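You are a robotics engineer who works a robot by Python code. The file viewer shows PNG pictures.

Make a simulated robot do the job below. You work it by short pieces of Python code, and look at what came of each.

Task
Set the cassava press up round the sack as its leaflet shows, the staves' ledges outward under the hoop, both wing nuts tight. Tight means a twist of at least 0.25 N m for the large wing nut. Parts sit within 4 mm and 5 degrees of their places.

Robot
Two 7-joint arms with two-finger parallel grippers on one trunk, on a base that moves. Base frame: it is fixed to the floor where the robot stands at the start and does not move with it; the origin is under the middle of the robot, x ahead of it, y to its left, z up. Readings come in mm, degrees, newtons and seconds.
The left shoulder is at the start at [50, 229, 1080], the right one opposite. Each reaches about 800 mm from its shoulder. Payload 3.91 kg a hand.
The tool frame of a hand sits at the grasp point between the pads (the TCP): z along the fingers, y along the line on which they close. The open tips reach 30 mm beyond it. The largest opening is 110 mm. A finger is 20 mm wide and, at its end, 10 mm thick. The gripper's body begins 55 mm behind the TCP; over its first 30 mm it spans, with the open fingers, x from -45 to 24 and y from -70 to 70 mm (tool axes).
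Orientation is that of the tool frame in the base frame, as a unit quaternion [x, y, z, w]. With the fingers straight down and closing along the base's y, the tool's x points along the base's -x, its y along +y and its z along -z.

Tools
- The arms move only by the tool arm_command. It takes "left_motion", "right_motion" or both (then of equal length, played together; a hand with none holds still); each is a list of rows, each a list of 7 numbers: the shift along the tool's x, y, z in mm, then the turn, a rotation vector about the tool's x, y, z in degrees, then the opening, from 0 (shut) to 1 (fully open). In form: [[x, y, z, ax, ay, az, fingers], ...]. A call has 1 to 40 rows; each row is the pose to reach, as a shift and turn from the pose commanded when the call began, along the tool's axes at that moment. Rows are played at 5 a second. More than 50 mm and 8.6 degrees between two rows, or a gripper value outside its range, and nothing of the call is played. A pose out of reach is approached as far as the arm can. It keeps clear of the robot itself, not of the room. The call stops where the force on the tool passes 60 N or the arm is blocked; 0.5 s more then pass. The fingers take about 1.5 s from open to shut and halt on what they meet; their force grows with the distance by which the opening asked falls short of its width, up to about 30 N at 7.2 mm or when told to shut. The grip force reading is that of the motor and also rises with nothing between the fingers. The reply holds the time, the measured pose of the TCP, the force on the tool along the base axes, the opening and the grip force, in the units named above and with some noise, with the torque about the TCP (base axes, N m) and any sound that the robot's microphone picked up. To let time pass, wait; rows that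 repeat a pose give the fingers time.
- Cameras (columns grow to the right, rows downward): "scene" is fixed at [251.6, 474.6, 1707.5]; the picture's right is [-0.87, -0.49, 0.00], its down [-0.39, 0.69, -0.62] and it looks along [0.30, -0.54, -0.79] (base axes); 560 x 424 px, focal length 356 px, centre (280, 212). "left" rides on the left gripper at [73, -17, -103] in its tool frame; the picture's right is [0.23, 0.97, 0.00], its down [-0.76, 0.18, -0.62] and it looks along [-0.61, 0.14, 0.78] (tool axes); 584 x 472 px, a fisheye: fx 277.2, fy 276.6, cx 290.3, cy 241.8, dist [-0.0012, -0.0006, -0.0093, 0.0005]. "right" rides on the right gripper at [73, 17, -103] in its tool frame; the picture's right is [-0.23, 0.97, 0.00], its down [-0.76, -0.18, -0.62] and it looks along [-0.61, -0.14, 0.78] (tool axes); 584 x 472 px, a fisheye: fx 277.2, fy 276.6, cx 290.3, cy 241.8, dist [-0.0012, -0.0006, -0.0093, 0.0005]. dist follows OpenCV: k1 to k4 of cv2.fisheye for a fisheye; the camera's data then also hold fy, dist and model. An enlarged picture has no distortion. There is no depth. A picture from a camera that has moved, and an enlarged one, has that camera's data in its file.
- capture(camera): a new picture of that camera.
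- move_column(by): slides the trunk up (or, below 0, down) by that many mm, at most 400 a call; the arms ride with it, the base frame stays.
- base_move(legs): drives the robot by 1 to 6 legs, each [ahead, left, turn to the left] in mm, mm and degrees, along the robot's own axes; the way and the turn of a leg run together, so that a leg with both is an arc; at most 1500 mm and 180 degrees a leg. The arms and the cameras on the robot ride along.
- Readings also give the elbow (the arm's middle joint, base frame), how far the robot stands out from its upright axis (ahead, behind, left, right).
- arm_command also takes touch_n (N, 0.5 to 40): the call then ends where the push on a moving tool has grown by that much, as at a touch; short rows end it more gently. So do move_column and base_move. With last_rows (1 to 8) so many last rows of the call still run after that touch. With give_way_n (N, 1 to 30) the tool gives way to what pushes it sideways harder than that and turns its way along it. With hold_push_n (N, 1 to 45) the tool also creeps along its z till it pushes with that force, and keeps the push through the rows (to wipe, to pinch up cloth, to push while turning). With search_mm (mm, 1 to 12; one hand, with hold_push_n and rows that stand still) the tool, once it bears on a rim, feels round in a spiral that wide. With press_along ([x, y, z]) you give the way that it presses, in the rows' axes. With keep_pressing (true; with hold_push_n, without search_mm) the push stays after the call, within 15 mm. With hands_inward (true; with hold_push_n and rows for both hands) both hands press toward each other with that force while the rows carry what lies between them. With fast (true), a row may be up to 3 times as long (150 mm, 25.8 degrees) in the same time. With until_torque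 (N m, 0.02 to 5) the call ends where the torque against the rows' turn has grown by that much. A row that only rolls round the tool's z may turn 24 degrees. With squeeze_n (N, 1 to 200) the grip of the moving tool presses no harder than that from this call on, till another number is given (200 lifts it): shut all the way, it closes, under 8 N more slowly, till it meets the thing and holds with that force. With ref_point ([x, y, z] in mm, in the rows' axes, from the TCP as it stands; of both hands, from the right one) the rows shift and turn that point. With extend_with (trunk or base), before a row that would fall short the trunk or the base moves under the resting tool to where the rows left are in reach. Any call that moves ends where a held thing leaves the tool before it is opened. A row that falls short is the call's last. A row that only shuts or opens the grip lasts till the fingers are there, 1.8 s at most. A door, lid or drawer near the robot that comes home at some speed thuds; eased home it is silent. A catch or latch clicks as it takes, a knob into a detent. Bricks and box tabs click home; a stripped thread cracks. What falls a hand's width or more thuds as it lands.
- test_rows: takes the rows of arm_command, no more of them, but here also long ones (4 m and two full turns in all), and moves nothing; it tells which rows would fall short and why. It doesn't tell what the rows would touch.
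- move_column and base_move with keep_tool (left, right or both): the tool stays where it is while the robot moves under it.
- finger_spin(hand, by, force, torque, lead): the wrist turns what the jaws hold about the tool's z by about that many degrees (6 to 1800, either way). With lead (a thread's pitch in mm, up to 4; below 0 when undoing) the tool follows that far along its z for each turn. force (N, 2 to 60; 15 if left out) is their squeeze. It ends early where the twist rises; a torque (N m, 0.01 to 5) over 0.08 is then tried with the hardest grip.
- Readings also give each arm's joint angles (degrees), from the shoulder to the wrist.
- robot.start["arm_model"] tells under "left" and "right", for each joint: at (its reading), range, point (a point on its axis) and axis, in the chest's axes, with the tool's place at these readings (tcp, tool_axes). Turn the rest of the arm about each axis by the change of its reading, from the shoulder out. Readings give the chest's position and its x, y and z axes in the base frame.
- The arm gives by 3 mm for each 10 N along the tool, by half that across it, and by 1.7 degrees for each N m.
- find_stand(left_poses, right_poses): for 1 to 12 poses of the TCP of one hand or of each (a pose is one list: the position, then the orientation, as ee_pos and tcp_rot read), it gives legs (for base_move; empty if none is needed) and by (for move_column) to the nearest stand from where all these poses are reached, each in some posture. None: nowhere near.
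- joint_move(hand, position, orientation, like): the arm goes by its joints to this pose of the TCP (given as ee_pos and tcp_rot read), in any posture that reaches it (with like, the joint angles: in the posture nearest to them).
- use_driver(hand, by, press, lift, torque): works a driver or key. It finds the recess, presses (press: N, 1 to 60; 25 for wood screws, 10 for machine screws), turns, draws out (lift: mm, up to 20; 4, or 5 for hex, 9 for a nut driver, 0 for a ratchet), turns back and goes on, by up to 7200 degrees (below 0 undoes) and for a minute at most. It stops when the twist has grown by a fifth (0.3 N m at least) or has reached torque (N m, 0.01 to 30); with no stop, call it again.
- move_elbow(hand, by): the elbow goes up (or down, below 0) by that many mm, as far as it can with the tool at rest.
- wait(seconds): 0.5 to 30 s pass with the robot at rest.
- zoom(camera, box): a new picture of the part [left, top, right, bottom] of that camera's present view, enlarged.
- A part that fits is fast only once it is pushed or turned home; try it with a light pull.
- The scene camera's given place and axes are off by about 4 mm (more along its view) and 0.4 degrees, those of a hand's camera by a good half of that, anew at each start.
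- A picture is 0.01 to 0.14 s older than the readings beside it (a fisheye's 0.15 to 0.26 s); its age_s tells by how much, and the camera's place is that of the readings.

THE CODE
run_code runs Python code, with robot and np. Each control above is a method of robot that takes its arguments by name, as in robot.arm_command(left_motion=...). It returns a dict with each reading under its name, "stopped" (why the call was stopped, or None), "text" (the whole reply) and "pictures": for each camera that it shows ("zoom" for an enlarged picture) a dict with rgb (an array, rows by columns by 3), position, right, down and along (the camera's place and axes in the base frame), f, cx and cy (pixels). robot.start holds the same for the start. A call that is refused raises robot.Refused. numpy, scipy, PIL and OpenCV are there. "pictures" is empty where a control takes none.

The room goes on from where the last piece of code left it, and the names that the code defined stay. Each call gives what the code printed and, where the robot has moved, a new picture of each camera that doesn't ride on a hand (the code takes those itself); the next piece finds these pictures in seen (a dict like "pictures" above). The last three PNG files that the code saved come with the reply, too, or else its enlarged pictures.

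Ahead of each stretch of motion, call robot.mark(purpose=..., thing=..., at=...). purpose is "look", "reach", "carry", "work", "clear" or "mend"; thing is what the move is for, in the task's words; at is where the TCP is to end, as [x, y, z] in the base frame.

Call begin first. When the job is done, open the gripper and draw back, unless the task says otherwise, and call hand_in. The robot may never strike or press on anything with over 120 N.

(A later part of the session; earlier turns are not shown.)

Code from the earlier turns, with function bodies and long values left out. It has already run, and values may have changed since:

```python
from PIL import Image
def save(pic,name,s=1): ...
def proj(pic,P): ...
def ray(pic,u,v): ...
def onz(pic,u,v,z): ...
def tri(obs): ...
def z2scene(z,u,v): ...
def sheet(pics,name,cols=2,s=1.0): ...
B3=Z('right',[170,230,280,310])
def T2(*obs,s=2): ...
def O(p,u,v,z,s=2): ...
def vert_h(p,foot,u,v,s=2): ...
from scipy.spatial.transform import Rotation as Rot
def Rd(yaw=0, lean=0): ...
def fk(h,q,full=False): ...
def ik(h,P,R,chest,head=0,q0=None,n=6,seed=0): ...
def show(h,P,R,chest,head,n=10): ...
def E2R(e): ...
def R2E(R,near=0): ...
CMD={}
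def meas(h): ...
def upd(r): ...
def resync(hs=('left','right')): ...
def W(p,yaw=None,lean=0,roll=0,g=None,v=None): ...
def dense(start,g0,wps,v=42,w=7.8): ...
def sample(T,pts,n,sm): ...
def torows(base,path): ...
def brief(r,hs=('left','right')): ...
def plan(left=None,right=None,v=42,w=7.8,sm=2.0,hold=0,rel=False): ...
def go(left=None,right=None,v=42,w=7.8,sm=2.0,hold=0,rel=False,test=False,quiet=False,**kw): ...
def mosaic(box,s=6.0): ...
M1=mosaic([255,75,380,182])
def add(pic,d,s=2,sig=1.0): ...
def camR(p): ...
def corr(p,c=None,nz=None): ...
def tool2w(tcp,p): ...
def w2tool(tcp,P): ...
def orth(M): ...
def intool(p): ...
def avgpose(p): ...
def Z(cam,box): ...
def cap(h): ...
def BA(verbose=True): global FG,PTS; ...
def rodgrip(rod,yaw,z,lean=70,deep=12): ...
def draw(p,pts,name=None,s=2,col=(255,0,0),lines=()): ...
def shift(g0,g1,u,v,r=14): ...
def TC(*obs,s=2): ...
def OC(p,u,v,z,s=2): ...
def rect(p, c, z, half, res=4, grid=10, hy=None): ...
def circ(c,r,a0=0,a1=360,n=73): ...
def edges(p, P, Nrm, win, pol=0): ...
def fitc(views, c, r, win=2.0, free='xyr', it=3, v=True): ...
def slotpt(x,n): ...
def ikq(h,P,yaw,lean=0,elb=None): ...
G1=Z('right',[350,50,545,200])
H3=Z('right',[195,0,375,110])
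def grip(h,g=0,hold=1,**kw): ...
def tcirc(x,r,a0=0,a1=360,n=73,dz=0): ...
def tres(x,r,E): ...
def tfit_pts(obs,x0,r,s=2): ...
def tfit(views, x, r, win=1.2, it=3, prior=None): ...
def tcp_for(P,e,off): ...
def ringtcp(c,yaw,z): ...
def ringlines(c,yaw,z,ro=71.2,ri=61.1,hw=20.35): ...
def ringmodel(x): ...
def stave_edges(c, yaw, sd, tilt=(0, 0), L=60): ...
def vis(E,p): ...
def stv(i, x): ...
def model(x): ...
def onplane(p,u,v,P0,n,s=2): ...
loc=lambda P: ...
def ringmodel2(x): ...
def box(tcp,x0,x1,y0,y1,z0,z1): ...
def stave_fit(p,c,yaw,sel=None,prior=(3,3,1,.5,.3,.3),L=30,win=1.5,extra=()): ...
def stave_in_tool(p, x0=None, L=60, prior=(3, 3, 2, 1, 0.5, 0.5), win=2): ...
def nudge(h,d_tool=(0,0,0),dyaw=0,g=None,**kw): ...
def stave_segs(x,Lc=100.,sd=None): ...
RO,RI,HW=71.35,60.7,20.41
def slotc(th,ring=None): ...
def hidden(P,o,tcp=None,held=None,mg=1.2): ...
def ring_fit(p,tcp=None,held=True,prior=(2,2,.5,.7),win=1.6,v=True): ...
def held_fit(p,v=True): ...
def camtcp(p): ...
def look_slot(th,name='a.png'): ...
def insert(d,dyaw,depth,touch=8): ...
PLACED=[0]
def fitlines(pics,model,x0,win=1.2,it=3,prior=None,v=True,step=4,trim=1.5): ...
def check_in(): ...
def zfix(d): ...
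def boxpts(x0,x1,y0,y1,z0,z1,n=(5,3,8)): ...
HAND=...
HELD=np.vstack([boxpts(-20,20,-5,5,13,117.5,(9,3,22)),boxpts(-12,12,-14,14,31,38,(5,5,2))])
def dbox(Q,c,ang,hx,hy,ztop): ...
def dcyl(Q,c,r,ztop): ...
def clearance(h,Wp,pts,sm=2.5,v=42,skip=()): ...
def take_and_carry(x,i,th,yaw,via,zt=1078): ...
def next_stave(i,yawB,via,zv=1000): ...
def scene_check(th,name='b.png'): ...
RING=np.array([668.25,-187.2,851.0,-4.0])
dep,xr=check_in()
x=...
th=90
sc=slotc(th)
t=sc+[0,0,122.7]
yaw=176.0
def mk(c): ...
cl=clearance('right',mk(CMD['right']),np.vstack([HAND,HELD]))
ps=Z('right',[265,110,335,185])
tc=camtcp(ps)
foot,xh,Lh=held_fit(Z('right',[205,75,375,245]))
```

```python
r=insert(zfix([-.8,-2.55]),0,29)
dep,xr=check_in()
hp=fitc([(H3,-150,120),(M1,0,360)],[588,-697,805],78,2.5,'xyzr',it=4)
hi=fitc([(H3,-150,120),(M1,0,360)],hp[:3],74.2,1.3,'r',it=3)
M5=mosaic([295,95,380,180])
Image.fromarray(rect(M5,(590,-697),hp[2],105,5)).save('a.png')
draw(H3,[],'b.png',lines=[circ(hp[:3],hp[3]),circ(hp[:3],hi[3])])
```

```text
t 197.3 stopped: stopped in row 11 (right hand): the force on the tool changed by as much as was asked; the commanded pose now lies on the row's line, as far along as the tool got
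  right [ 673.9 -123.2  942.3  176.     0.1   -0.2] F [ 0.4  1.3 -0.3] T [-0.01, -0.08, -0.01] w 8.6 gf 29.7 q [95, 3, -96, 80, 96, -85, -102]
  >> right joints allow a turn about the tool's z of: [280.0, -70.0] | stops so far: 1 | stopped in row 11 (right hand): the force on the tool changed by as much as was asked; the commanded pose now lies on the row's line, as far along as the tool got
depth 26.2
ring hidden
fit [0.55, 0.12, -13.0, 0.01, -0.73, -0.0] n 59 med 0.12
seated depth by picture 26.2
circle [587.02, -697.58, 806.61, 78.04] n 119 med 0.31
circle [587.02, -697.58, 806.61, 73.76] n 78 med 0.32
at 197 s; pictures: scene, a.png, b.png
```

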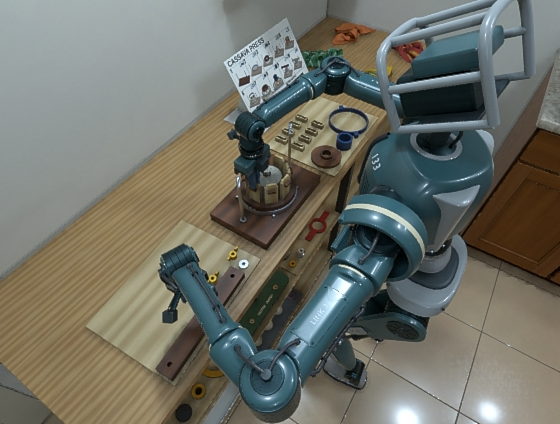

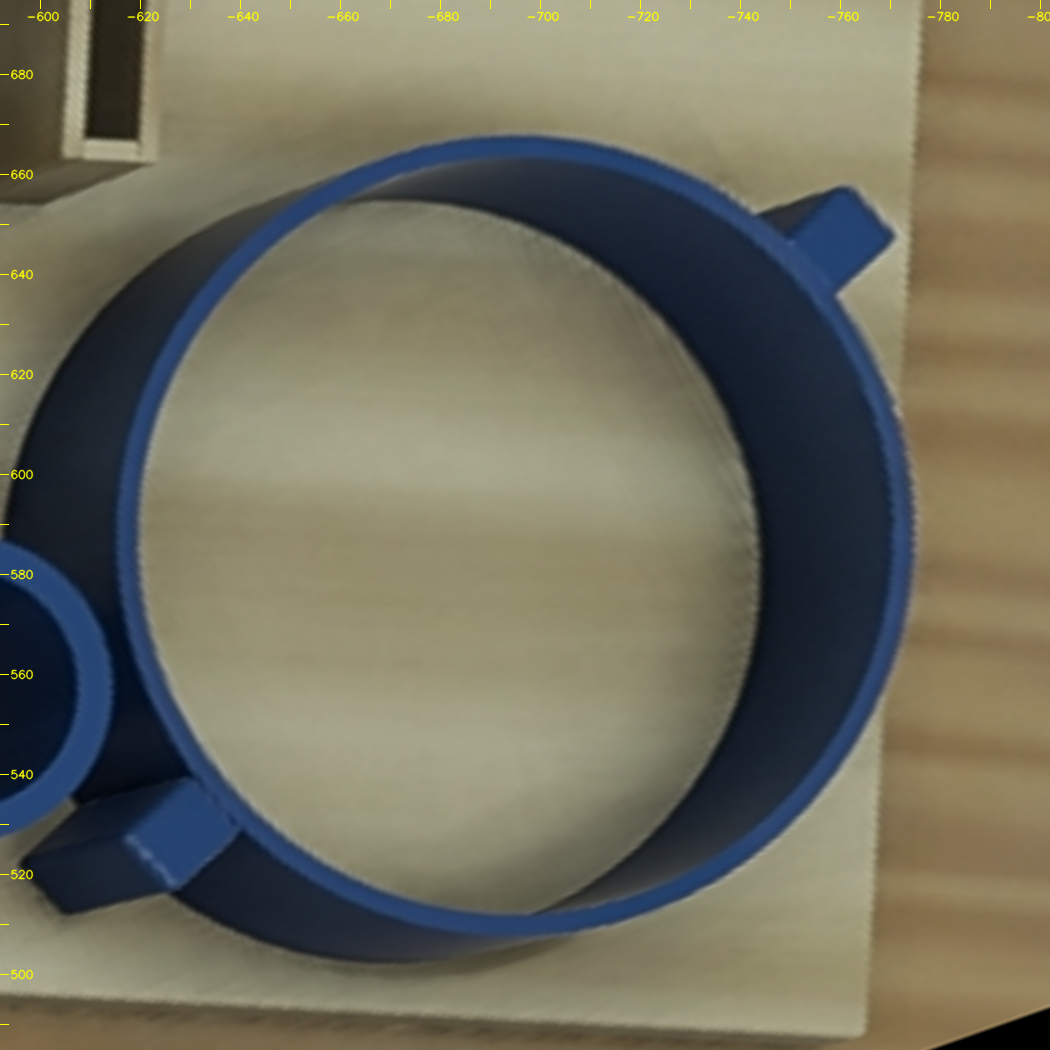

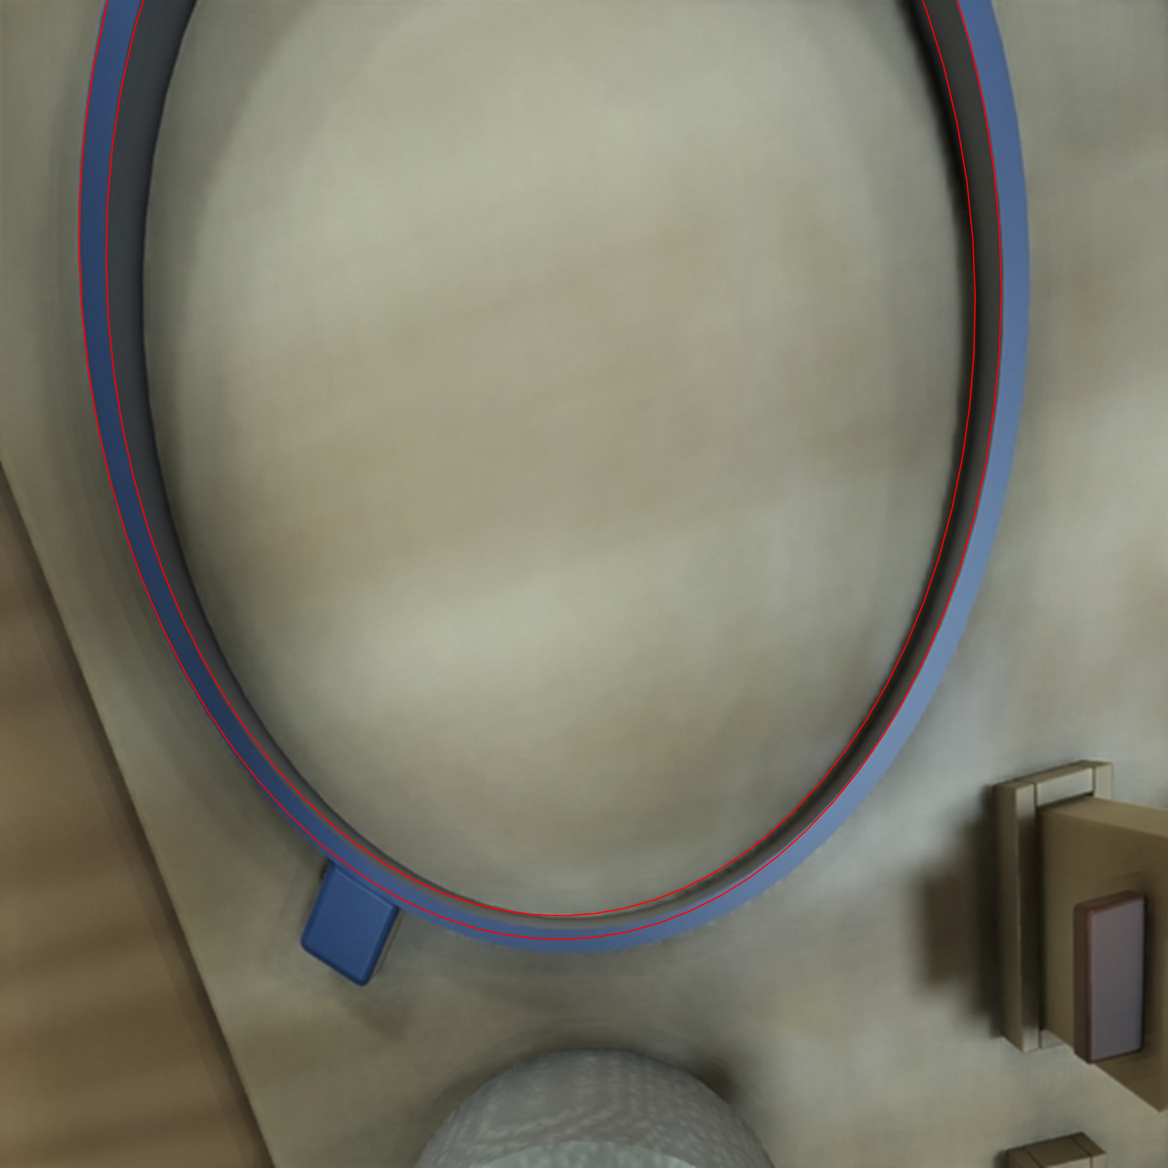

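```python
PLACED.append(90)
hp=fitc([(H3,-150,120),(M5,-120,20)],[587.7,-695.2,806.3],80,1.3,'xyzr',it=4)
hi=fitc([(H3,-150,120),(M5,-120,20)],hp[:3],75.7,1.3,'r',it=3)
HR,HI=hp[3],hi[3]
def lugsegs(x,which=(0,180),r1=95.3,hw=7.):
    R=(Rot.from_rotvec(np.radians([x[4],x[5],0]))*Rot.from_euler('z',x[3],degrees=True));S=[]
    for w_ in which:
        s=1 if w_==0 else -1;P=lambda a,b:np.array(x[:3])+R.apply([s*a,b,0])
        S+=[(P(81,hw),P(r1,hw)),(P(r1,hw),P(r1,-hw)),(P(81,-hw),P(r1,-hw))]
    return S
xl=fitlines([(H3,lambda j:j<3),(G1,lambda j:j>=3)],lambda x:lugsegs([*hp[:3],x[0],0,0],r1=x[1],hw=x[2]),[-47.8,95.5,7],win=1.5,step=2)
HA=xl[0]
ho=np.array([-np.cos(np.radians(HA)),-np.sin(np.radians(HA)),0])
t=np.r_[hp[:2],821.5]+91.6*ho;print(t)
c=CMD['right'].copy()
robot.mark(purpose='clear',thing='stave',at=(c[:3]+[0,0,50]).round(0).tolist())
go(right=[W(c[:3],*c[3:],g=.2)],sm=1,quiet=True,hold=1)
Wp=[W([c[0],c[1],1002],*c[3:],v=26),W([625,-200,1005],170),W([590,-340,1000],160,g=.25),W([t[0],t[1],905],HA+180),W(t+[0,0,28],HA+180,v=25)]
k=PLACED.pop();print(clearance('right',Wp,HAND));PLACED.append(k)
assert 'every row' in go(right=Wp,sm=2.5,test=True)['text']
robot.mark(purpose='reach',thing='hoop',at=t.round(0).tolist())
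go(right=Wp,sm=2.5,hold=1)
P3=Z('right',[150,0,430,260]);M6=mosaic([225,140,315,225])
h2=fitc([(P3,0,360)],hp[:3],HR,1.6,'xyz');draw(P3,[],'a.png',lines=[circ(h2[:3],HR)]+[list(s) for s in lugsegs([*h2[:3],HA,0,0])]);save(M6,'b.png',2)
```

```text
circle [587.77, -695.37, 805.96, 80.52] n 93 med 0.05
circle [587.77, -695.37, 805.96, 76.18] n 96 med 0.06
fit [-47.95, -26935.02, 8.06] n 3 med 0.07
[ 526.4 -627.4  821.5]
{'rod0': 9.8, 'sack': 11.3, 'p45': 17.9, 'p135': 20.1}
20 rows: every row is in reach
t 202.5 stopped: None
  right [ 524.9 -627.6  848.4  132.2    0.1   -0.2] F [ 0.2  0.2 -1.4] T [-0.01, 0.01, 0.02] w 27.0 gf 0.1 q [84, 94, -101, 114, 83, -74, -113]
  >> right joints allow a turn about the tool's z of: [280.0, -60.0] | stops so far: 1
circle [587.62, -696.02, 803.83, 80.52] n 45 med 0.03
at 203 s; pictures: scene, a.png, b.png
```

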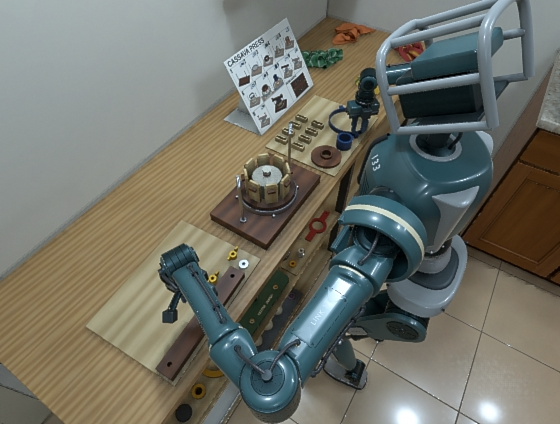

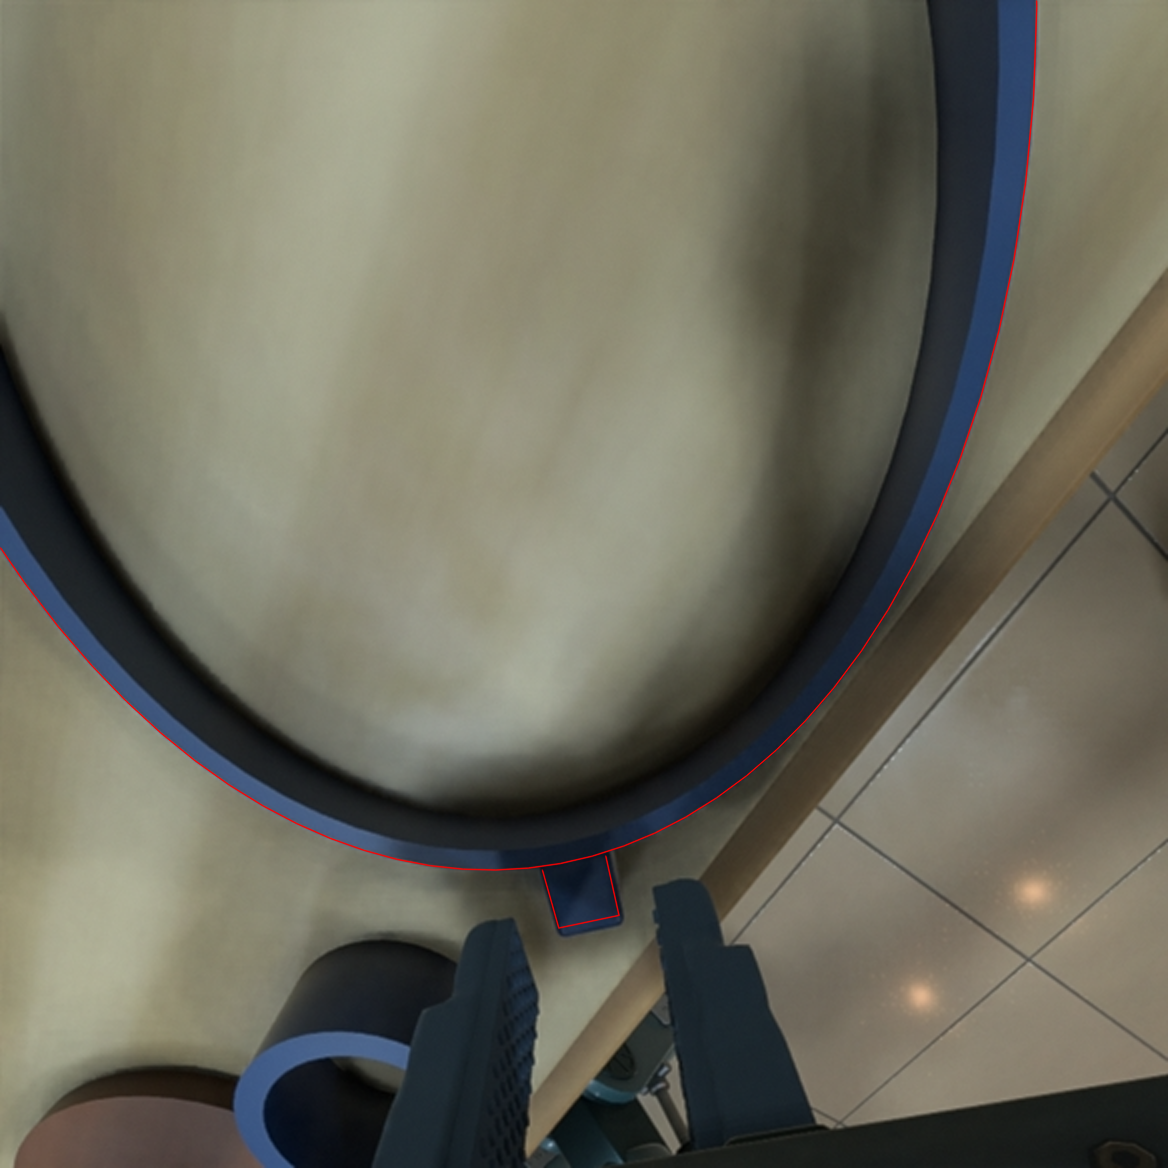

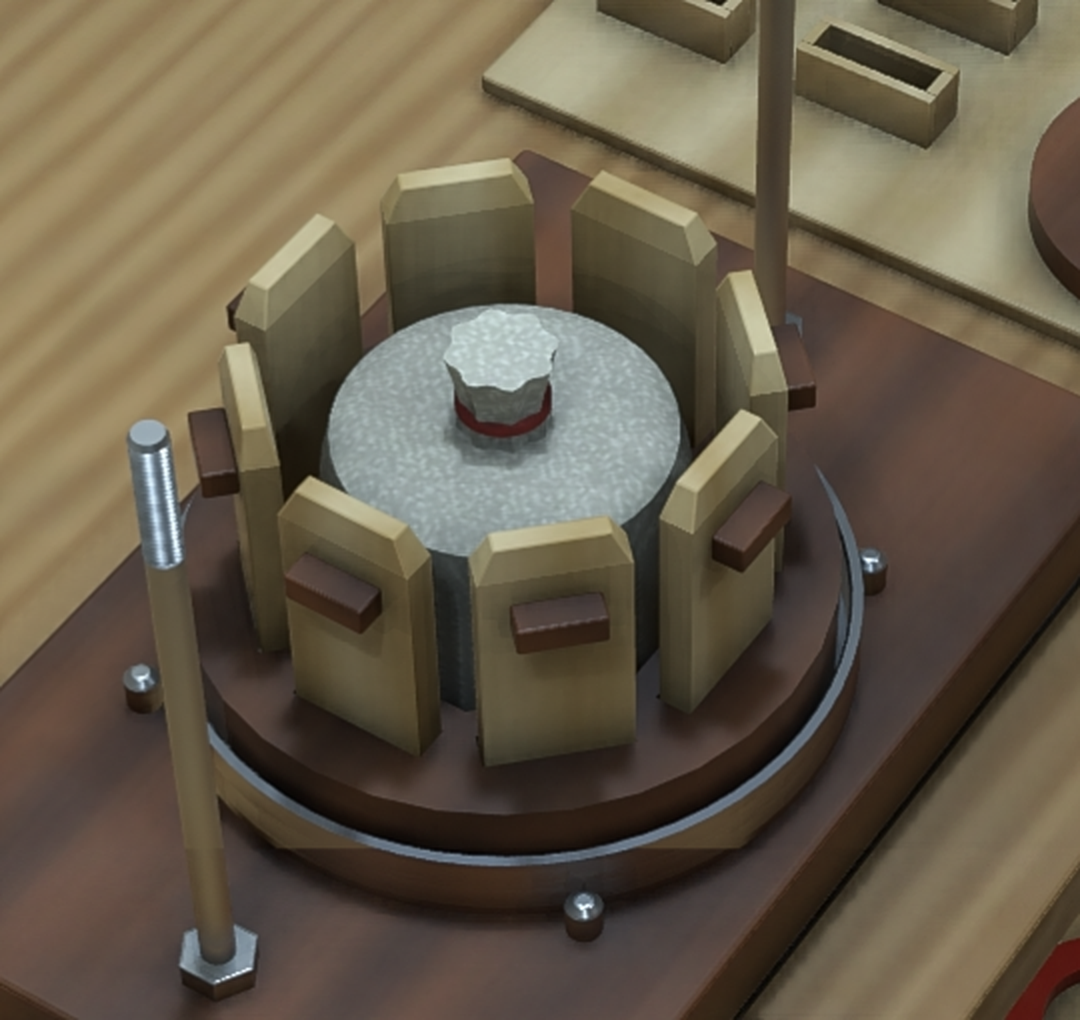

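```python
c=CMD['right'].copy();tv=np.array([ho[1],-ho[0],0])
t=c[:3]-0.9*ho+0.9*tv+[0,0,-27.3]
robot.mark(purpose='reach',thing='hoop',at=t.round(0).tolist())
go(right=[W(t,*c[3:],g=.23)],v=10,sm=1.5)
grip('right',0)
HG=meas('right')
robot.mark(purpose='carry',thing='hoop',at=(t+[0,0,60]).round(0).tolist())
go(right=[W(t+[0,0,60],*c[3:])],v=14,sm=3,hold=1)
P3=Z('right',[120,0,460,260]);N7=Z('scene',[315,85,385,150])
dlt=meas('right')[:3]-HG[:3]
draw(P3,[],'a.png',lines=[circ(hp[:3]+dlt,HR)]);draw(N7,[],'b.png',lines=[circ(hp[:3]+dlt,HR)])
```

```text
t 204.1 stopped: None
  right [ 527.2 -627.   820.9  131.7    0.2   -0.2] F [-0.4 -0.2 -0.3] T [-0.02, -0.01, -0.03] w 25.2 gf 0.1 q [80, 91, -103, 112, 82, -69, -112]
  >> right joints allow a turn about the tool's z of: [280.0, -60.0] | stops so far: 1
t 204.9 stopped: None
  right [ 527.1 -627.   821.   131.7    0.2   -0.2] F [ 0.6 -0.2  0.5] T [-0.01, -0.01, 0.0] w 15.4 gf 29.9 q [80, 91, -103, 112, 82, -69, -112]
  >> right joints allow a turn about the tool's z of: [280.0, -60.0] | stops so far: 1
t 206.8 stopped: None
  right [ 526.6 -627.2  881.3  131.7   -0.     0. ] F [-1.  -0.3 -1.4] T [0.09, 0.08, 0.02] w 15.4 gf 30.2 q [84, 95, -96, 116, 86, -79, -113]
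  >> right joints allow a turn about the tool's z of: [280.0, -50.0] | stops so far: 1
at 207 s; pictures: scene, a.png, b.png
```

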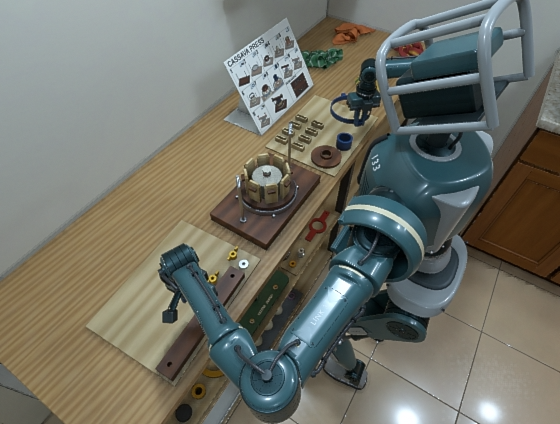

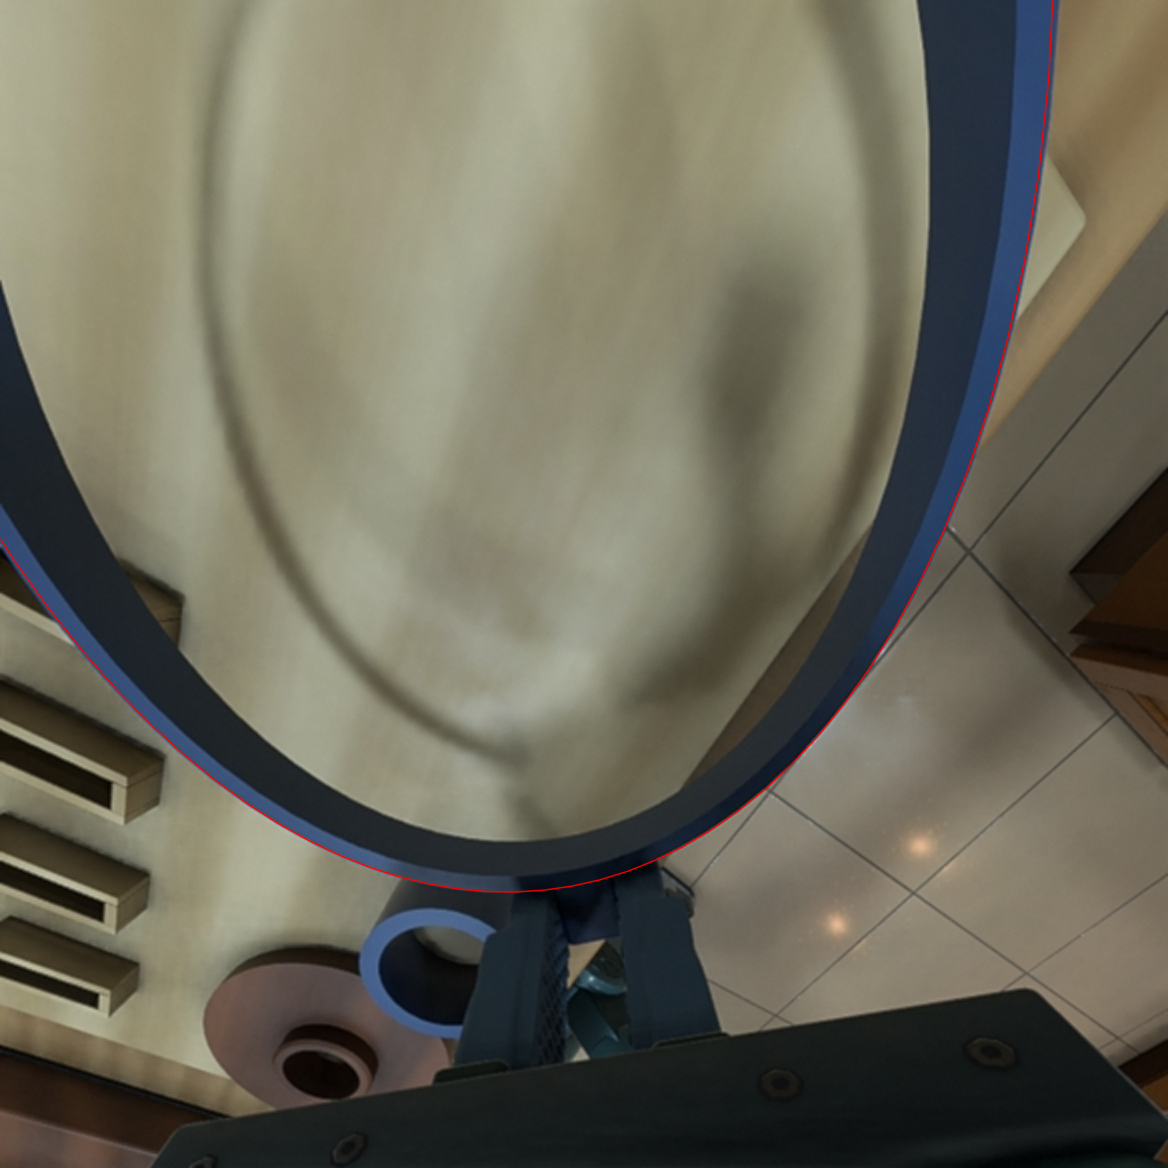

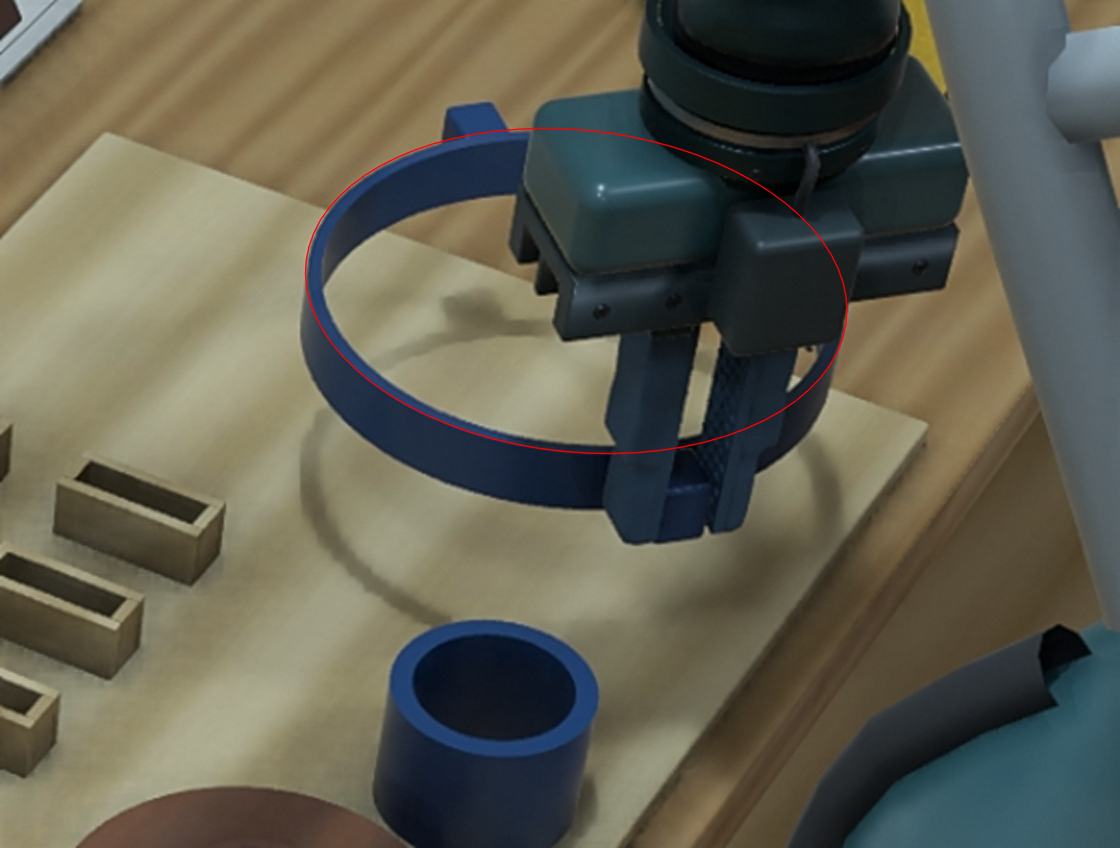

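```python
offh=np.array([91.6,0,15.2]);yaw=176.4
t=tcp_for([RING[0],RING[1],956.5],[yaw,0,0],offh);print(t)
Wp=[W([545,-570,1050],142),W([572,-440,1078],160),W([t[0],t[1]-5,1078],yaw),W(t+[0,0,50],yaw),W(t,yaw,v=22)]
assert 'every row' in go(right=Wp,sm=3,v=38,test=True)['text']
robot.mark(purpose='carry',thing='hoop',at=t.round(0).tolist())
go(right=Wp,sm=3,v=38,hold=1)
P3=Z('right',[100,0,480,260]);M7=mosaic([225,130,315,215])
x0=np.r_[tool2w(meas('right'),offh),0,0]
xh=tfit([(P3,70,280),(M7,-100,30),(M7,40,130,HI)],x0,HR,win=1.8,it=4,prior=[3,3,2,3,3])
tops=lambda ring,z:[[slotc(t_,ring)*[1,1,0]+Rot.from_euler('z',t_+ring[3],degrees=True).apply([a,b,z]) for a,b in((3.1,15),(3.1,-15),(-3.1,-15),(-3.1,15),(3.1,15))] for t_ in range(0,360,45)]
Lh=[tcirc(xh,HR)[0],tcirc(xh,HI)[0]]+tops(RING,931)
draw(P3,[],'a.png',lines=Lh);draw(M7,[],'b.png',lines=Lh)
```

```text
[ 576.8 -181.4  971.7]
22 rows: every row is in reach
t 211.6 stopped: None
  right [ 576.7 -181.3  972.4  176.3    0.    -0.1] F [ 0.8 -0.5 -1.9] T [0.01, 0.15, -0.02] w 15.4 gf 29.8 q [96, 18, -90, 110, 96, -90, -87]
  >> right joints allow a turn about the tool's z of: [260.0, -80.0] | stops so far: 1
tfit [667.41, -188.19, 958.55, 0.49, -0.36] n 140 med 0.1
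at 212 s; pictures: scene, a.png, b.png
```

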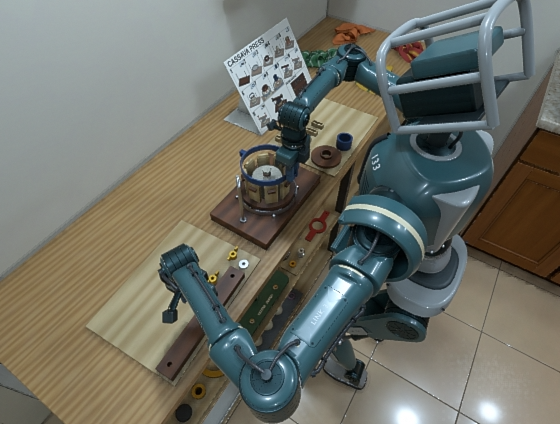

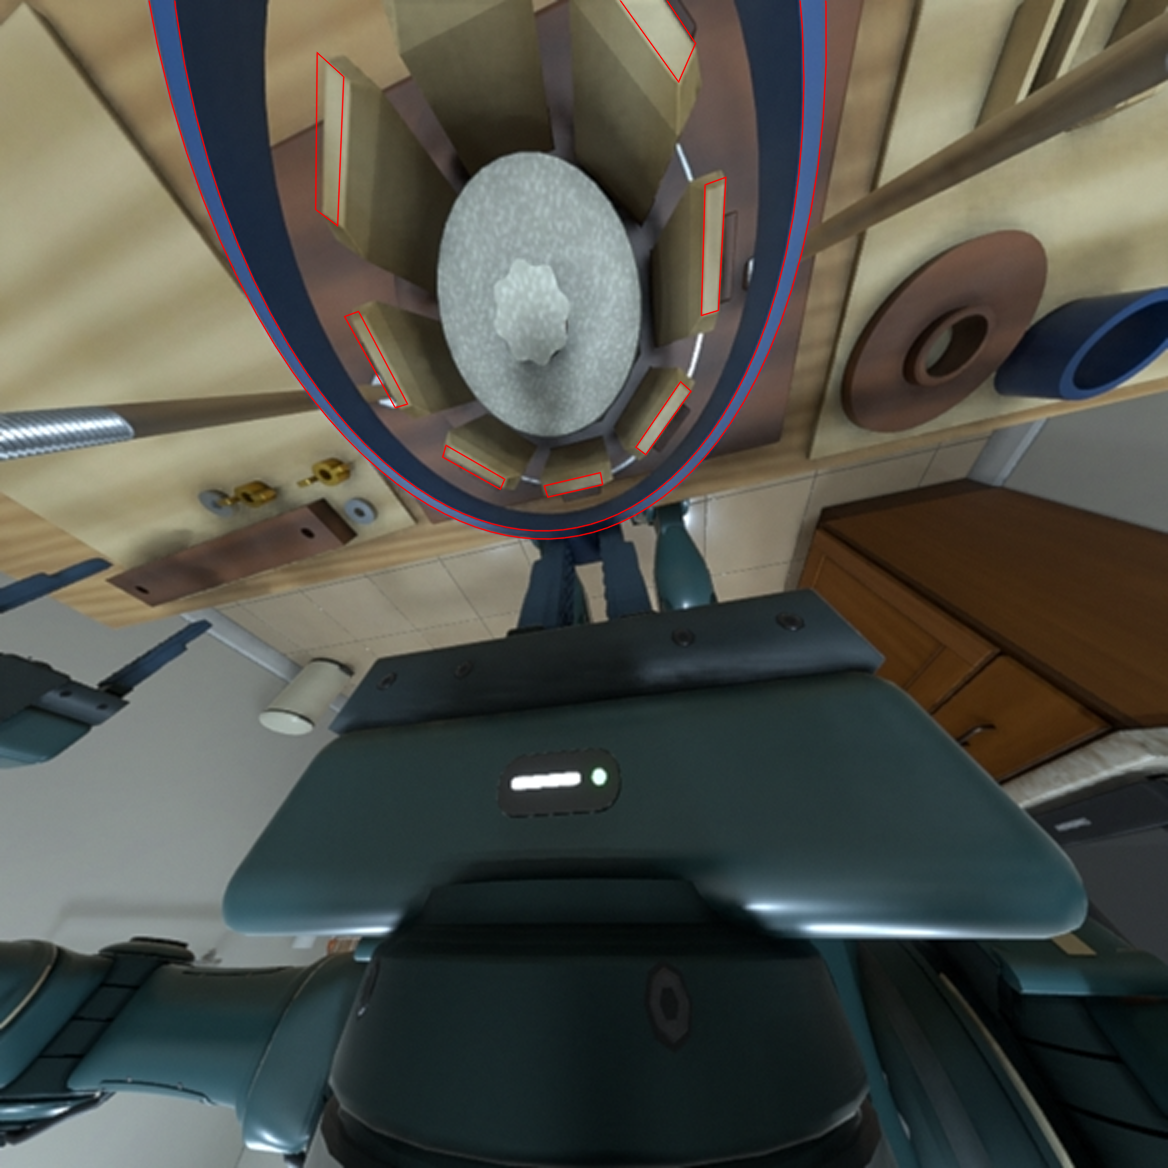

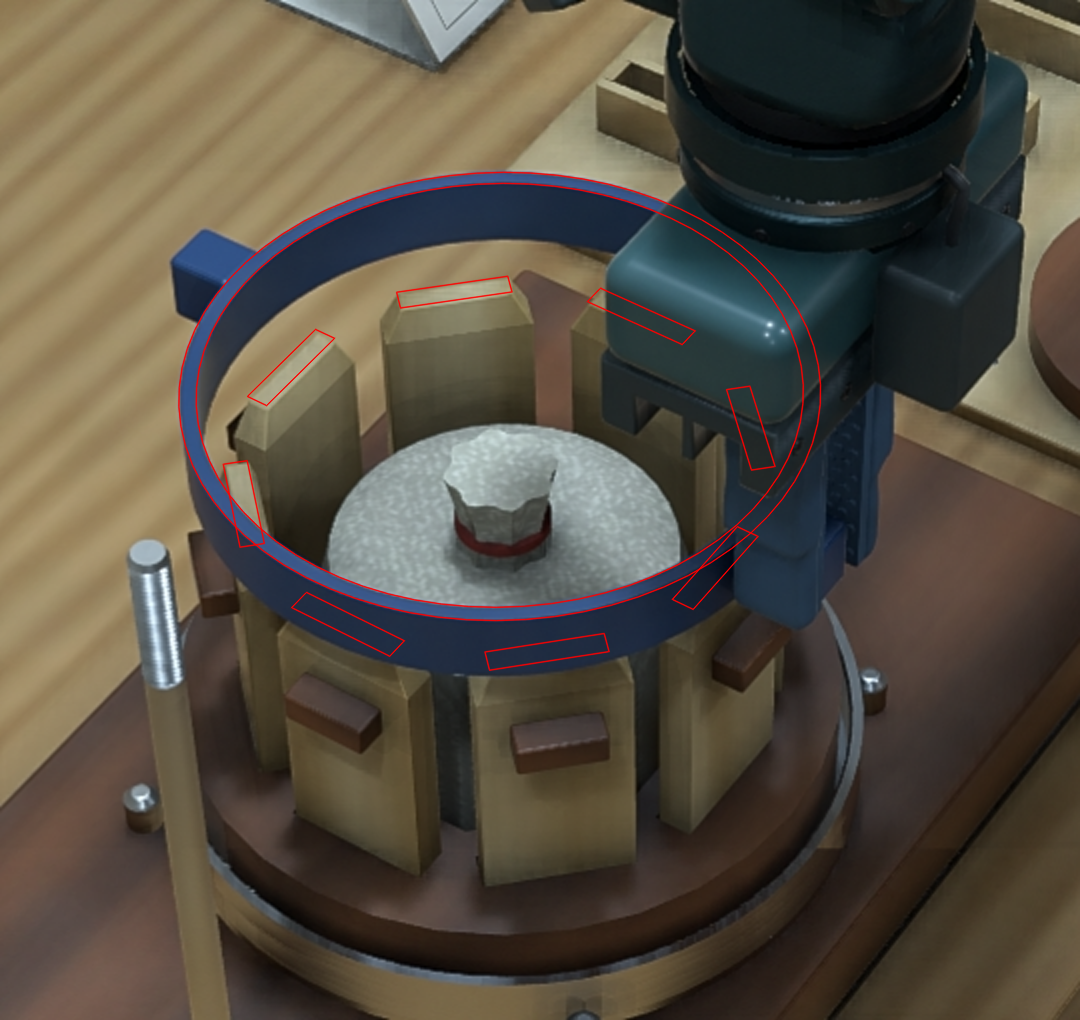

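```python
c=CMD['right'].copy();t=c[:3]+[.6,.5,-30]
robot.mark(purpose='carry',thing='hoop',at=t.round(0).tolist())
go(right=[W(c[:3]+[.6,.5,-5],*c[3:],v=3),W(t,*c[3:])],v=4,sm=1,touch_n=5,hold=1)
P3=Z('right',[100,0,480,260]);M7=mosaic([225,135,315,220])
x0=np.r_[tool2w(meas('right'),offh),0,0]
xh=tfit([(P3,70,280),(M7,-100,30),(M7,40,130,HI)],x0,HR,win=1.8,it=4,prior=[3,3,2,3,3])
draw(M7,[],'b.png',lines=[tcirc(xh,HR)[0]])
```

```text
t 214.1 stopped: stopped in row 10 (right hand): the force on the tool changed by as much as was asked; the commanded pose now lies on the row's line, as far along as the tool got
  right [ 577.  -179.8  945.2  176.3    0.    -0.1] F [-0.6 -0.8  0.6] T [0.02, 0.11, -0.02] w 15.4 gf 30.0 q [93, 18, -92, 110, 92, -88, -86]
  >> right joints allow a turn about the tool's z of: [260.0, -80.0] | stops so far: 1 | stopped in row 10 (right hand): the force on the tool changed by as much as was asked; the commanded pose now lies on the row's line, as far along as the tool got
tfit [667.34, -186.77, 931.49, 0.44, -0.27] n 139 med 0.1
at 214 s; pictures: scene, b.png
```

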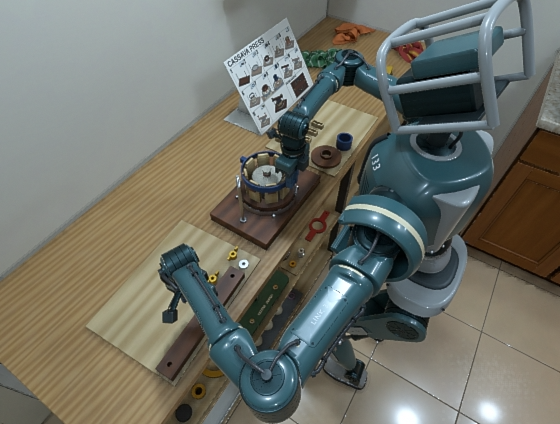

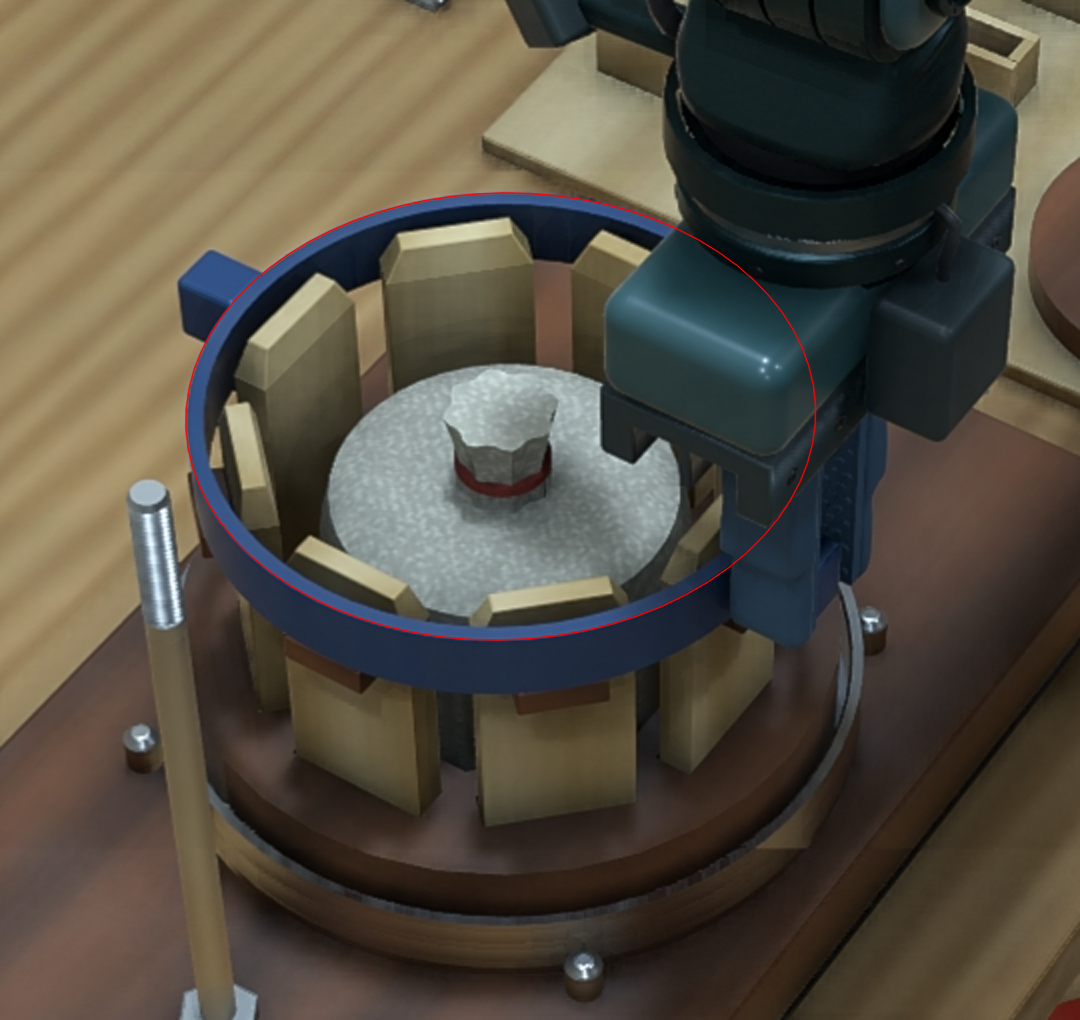

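```python
lb=fitc([(G1,0,360),(M5,0,360),(B3,0,360)],[580.5,-462.8,812.3],17.5,1.3,'xyzr',it=4)
ld=fitc([(G1,-100,40),(M5,-30,200),(B3,-20,100)],[lb[0],lb[1],800],55.5,1.6,'zr',it=4)
lo=fitc([(M5,60,170),(B3,130,230)],[lb[0],lb[1],ld[2]],22,1.5,'r')
c0=OC(M1,917,640,836,1.7);sv=fitc([(G1,-120,60),(M5,0,360)],c0,29,1.8,'xyzr',it=4);svi=fitc([(G1,0,360),(M5,0,360)],sv[:3],23,1.5,'r')
sheet([draw(G1,[],s=1,lines=[circ(a[:3],a[3]) for a in(lb,ld,lo,sv,svi)]),draw(M5,[],s=1,lines=[circ(a[:3],a[3]) for a in(lb,ld,lo,sv,svi)])],'b.png',2,1.3)
c=CMD['right'].copy()
robot.mark(purpose='clear',thing='hoop',at=(c[:3]+[-8,0,40]).round(0).tolist())
go(right=[W(c[:3],*c[3:],g=.25)],sm=1,quiet=True,hold=1)
t=np.array([lb[0],lb[1],833.5])
Wp=[W(c[:3]+[-6,0,40],*c[3:],v=22),W([565,-340,975],176,g=.5),W([t[0],t[1],890],176,g=.52),W(t+[0,0,16],176,v=22)]
print(clearance('right',Wp,HAND))
robot.mark(purpose='reach',thing='lid',at=t.round(0).tolist())
go(right=Wp,sm=2.5,hold=1)
P3=Z('right',[150,30,430,280]);M6=mosaic([225,140,315,225])
l2=fitc([(P3,0,360)],lb[:3],lb[3],1.8,'xyz');l3=fitc([(P3,-60,60)],[*l2[:2],ld[2]+l2[2]-lb[2]],ld[3],1.8,'xy')
draw(P3,[],'a.png',s=1.5,lines=[circ(l2[:3],l2[3]),circ(l3[:3],l3[3])]);print(w2tool(camtcp(P3),l2[:3]))
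print('hoop');fitc([(M6,0,360)],[667.5,-187,931],HR,1.5,'xy');save(M6,'c.png',1.6)
```

```text
circle [579.94, -462.96, 813.31, 17.39] n 214 med 0.07
circle [579.94, -462.96, 801.39, 57.07] n 108 med 0.12
circle [579.94, -462.96, 801.39, 22.41] n 37 med 0.09
circle [547.15, -549.61, 835.88, 29.77] n 117 med 0.08
circle [547.15, -549.61, 835.88, 23.09] n 128 med 0.08
{'p180': 10.5, 'p225': 20.7, 'p135': 19.9}
t 218.6 stopped: None
  right [ 580.4 -463.3  850.   176.     0.1    0. ] F [-0.4  0.1 -0.7] T [-0.01, 0.01, 0.02] w 56.8 gf 0.0 q [83, 68, -99, 120, 80, -78, -125]
  >> right joints allow a turn about the tool's z of: [300.0, -40.0] | stops so far: 1
circle [579.38, -463.67, 813.43, 17.39] n 90 med 0.03
circle [579.81, -464.36, 801.51, 57.07] n 28 med 0.25
[-0.4 -0.5 36.5]
hoop
circle [667.7, -187.14, 931.0, 80.52] n 86 med 0.3
at 219 s; pictures: scene, b.png, a.png, c.png
```

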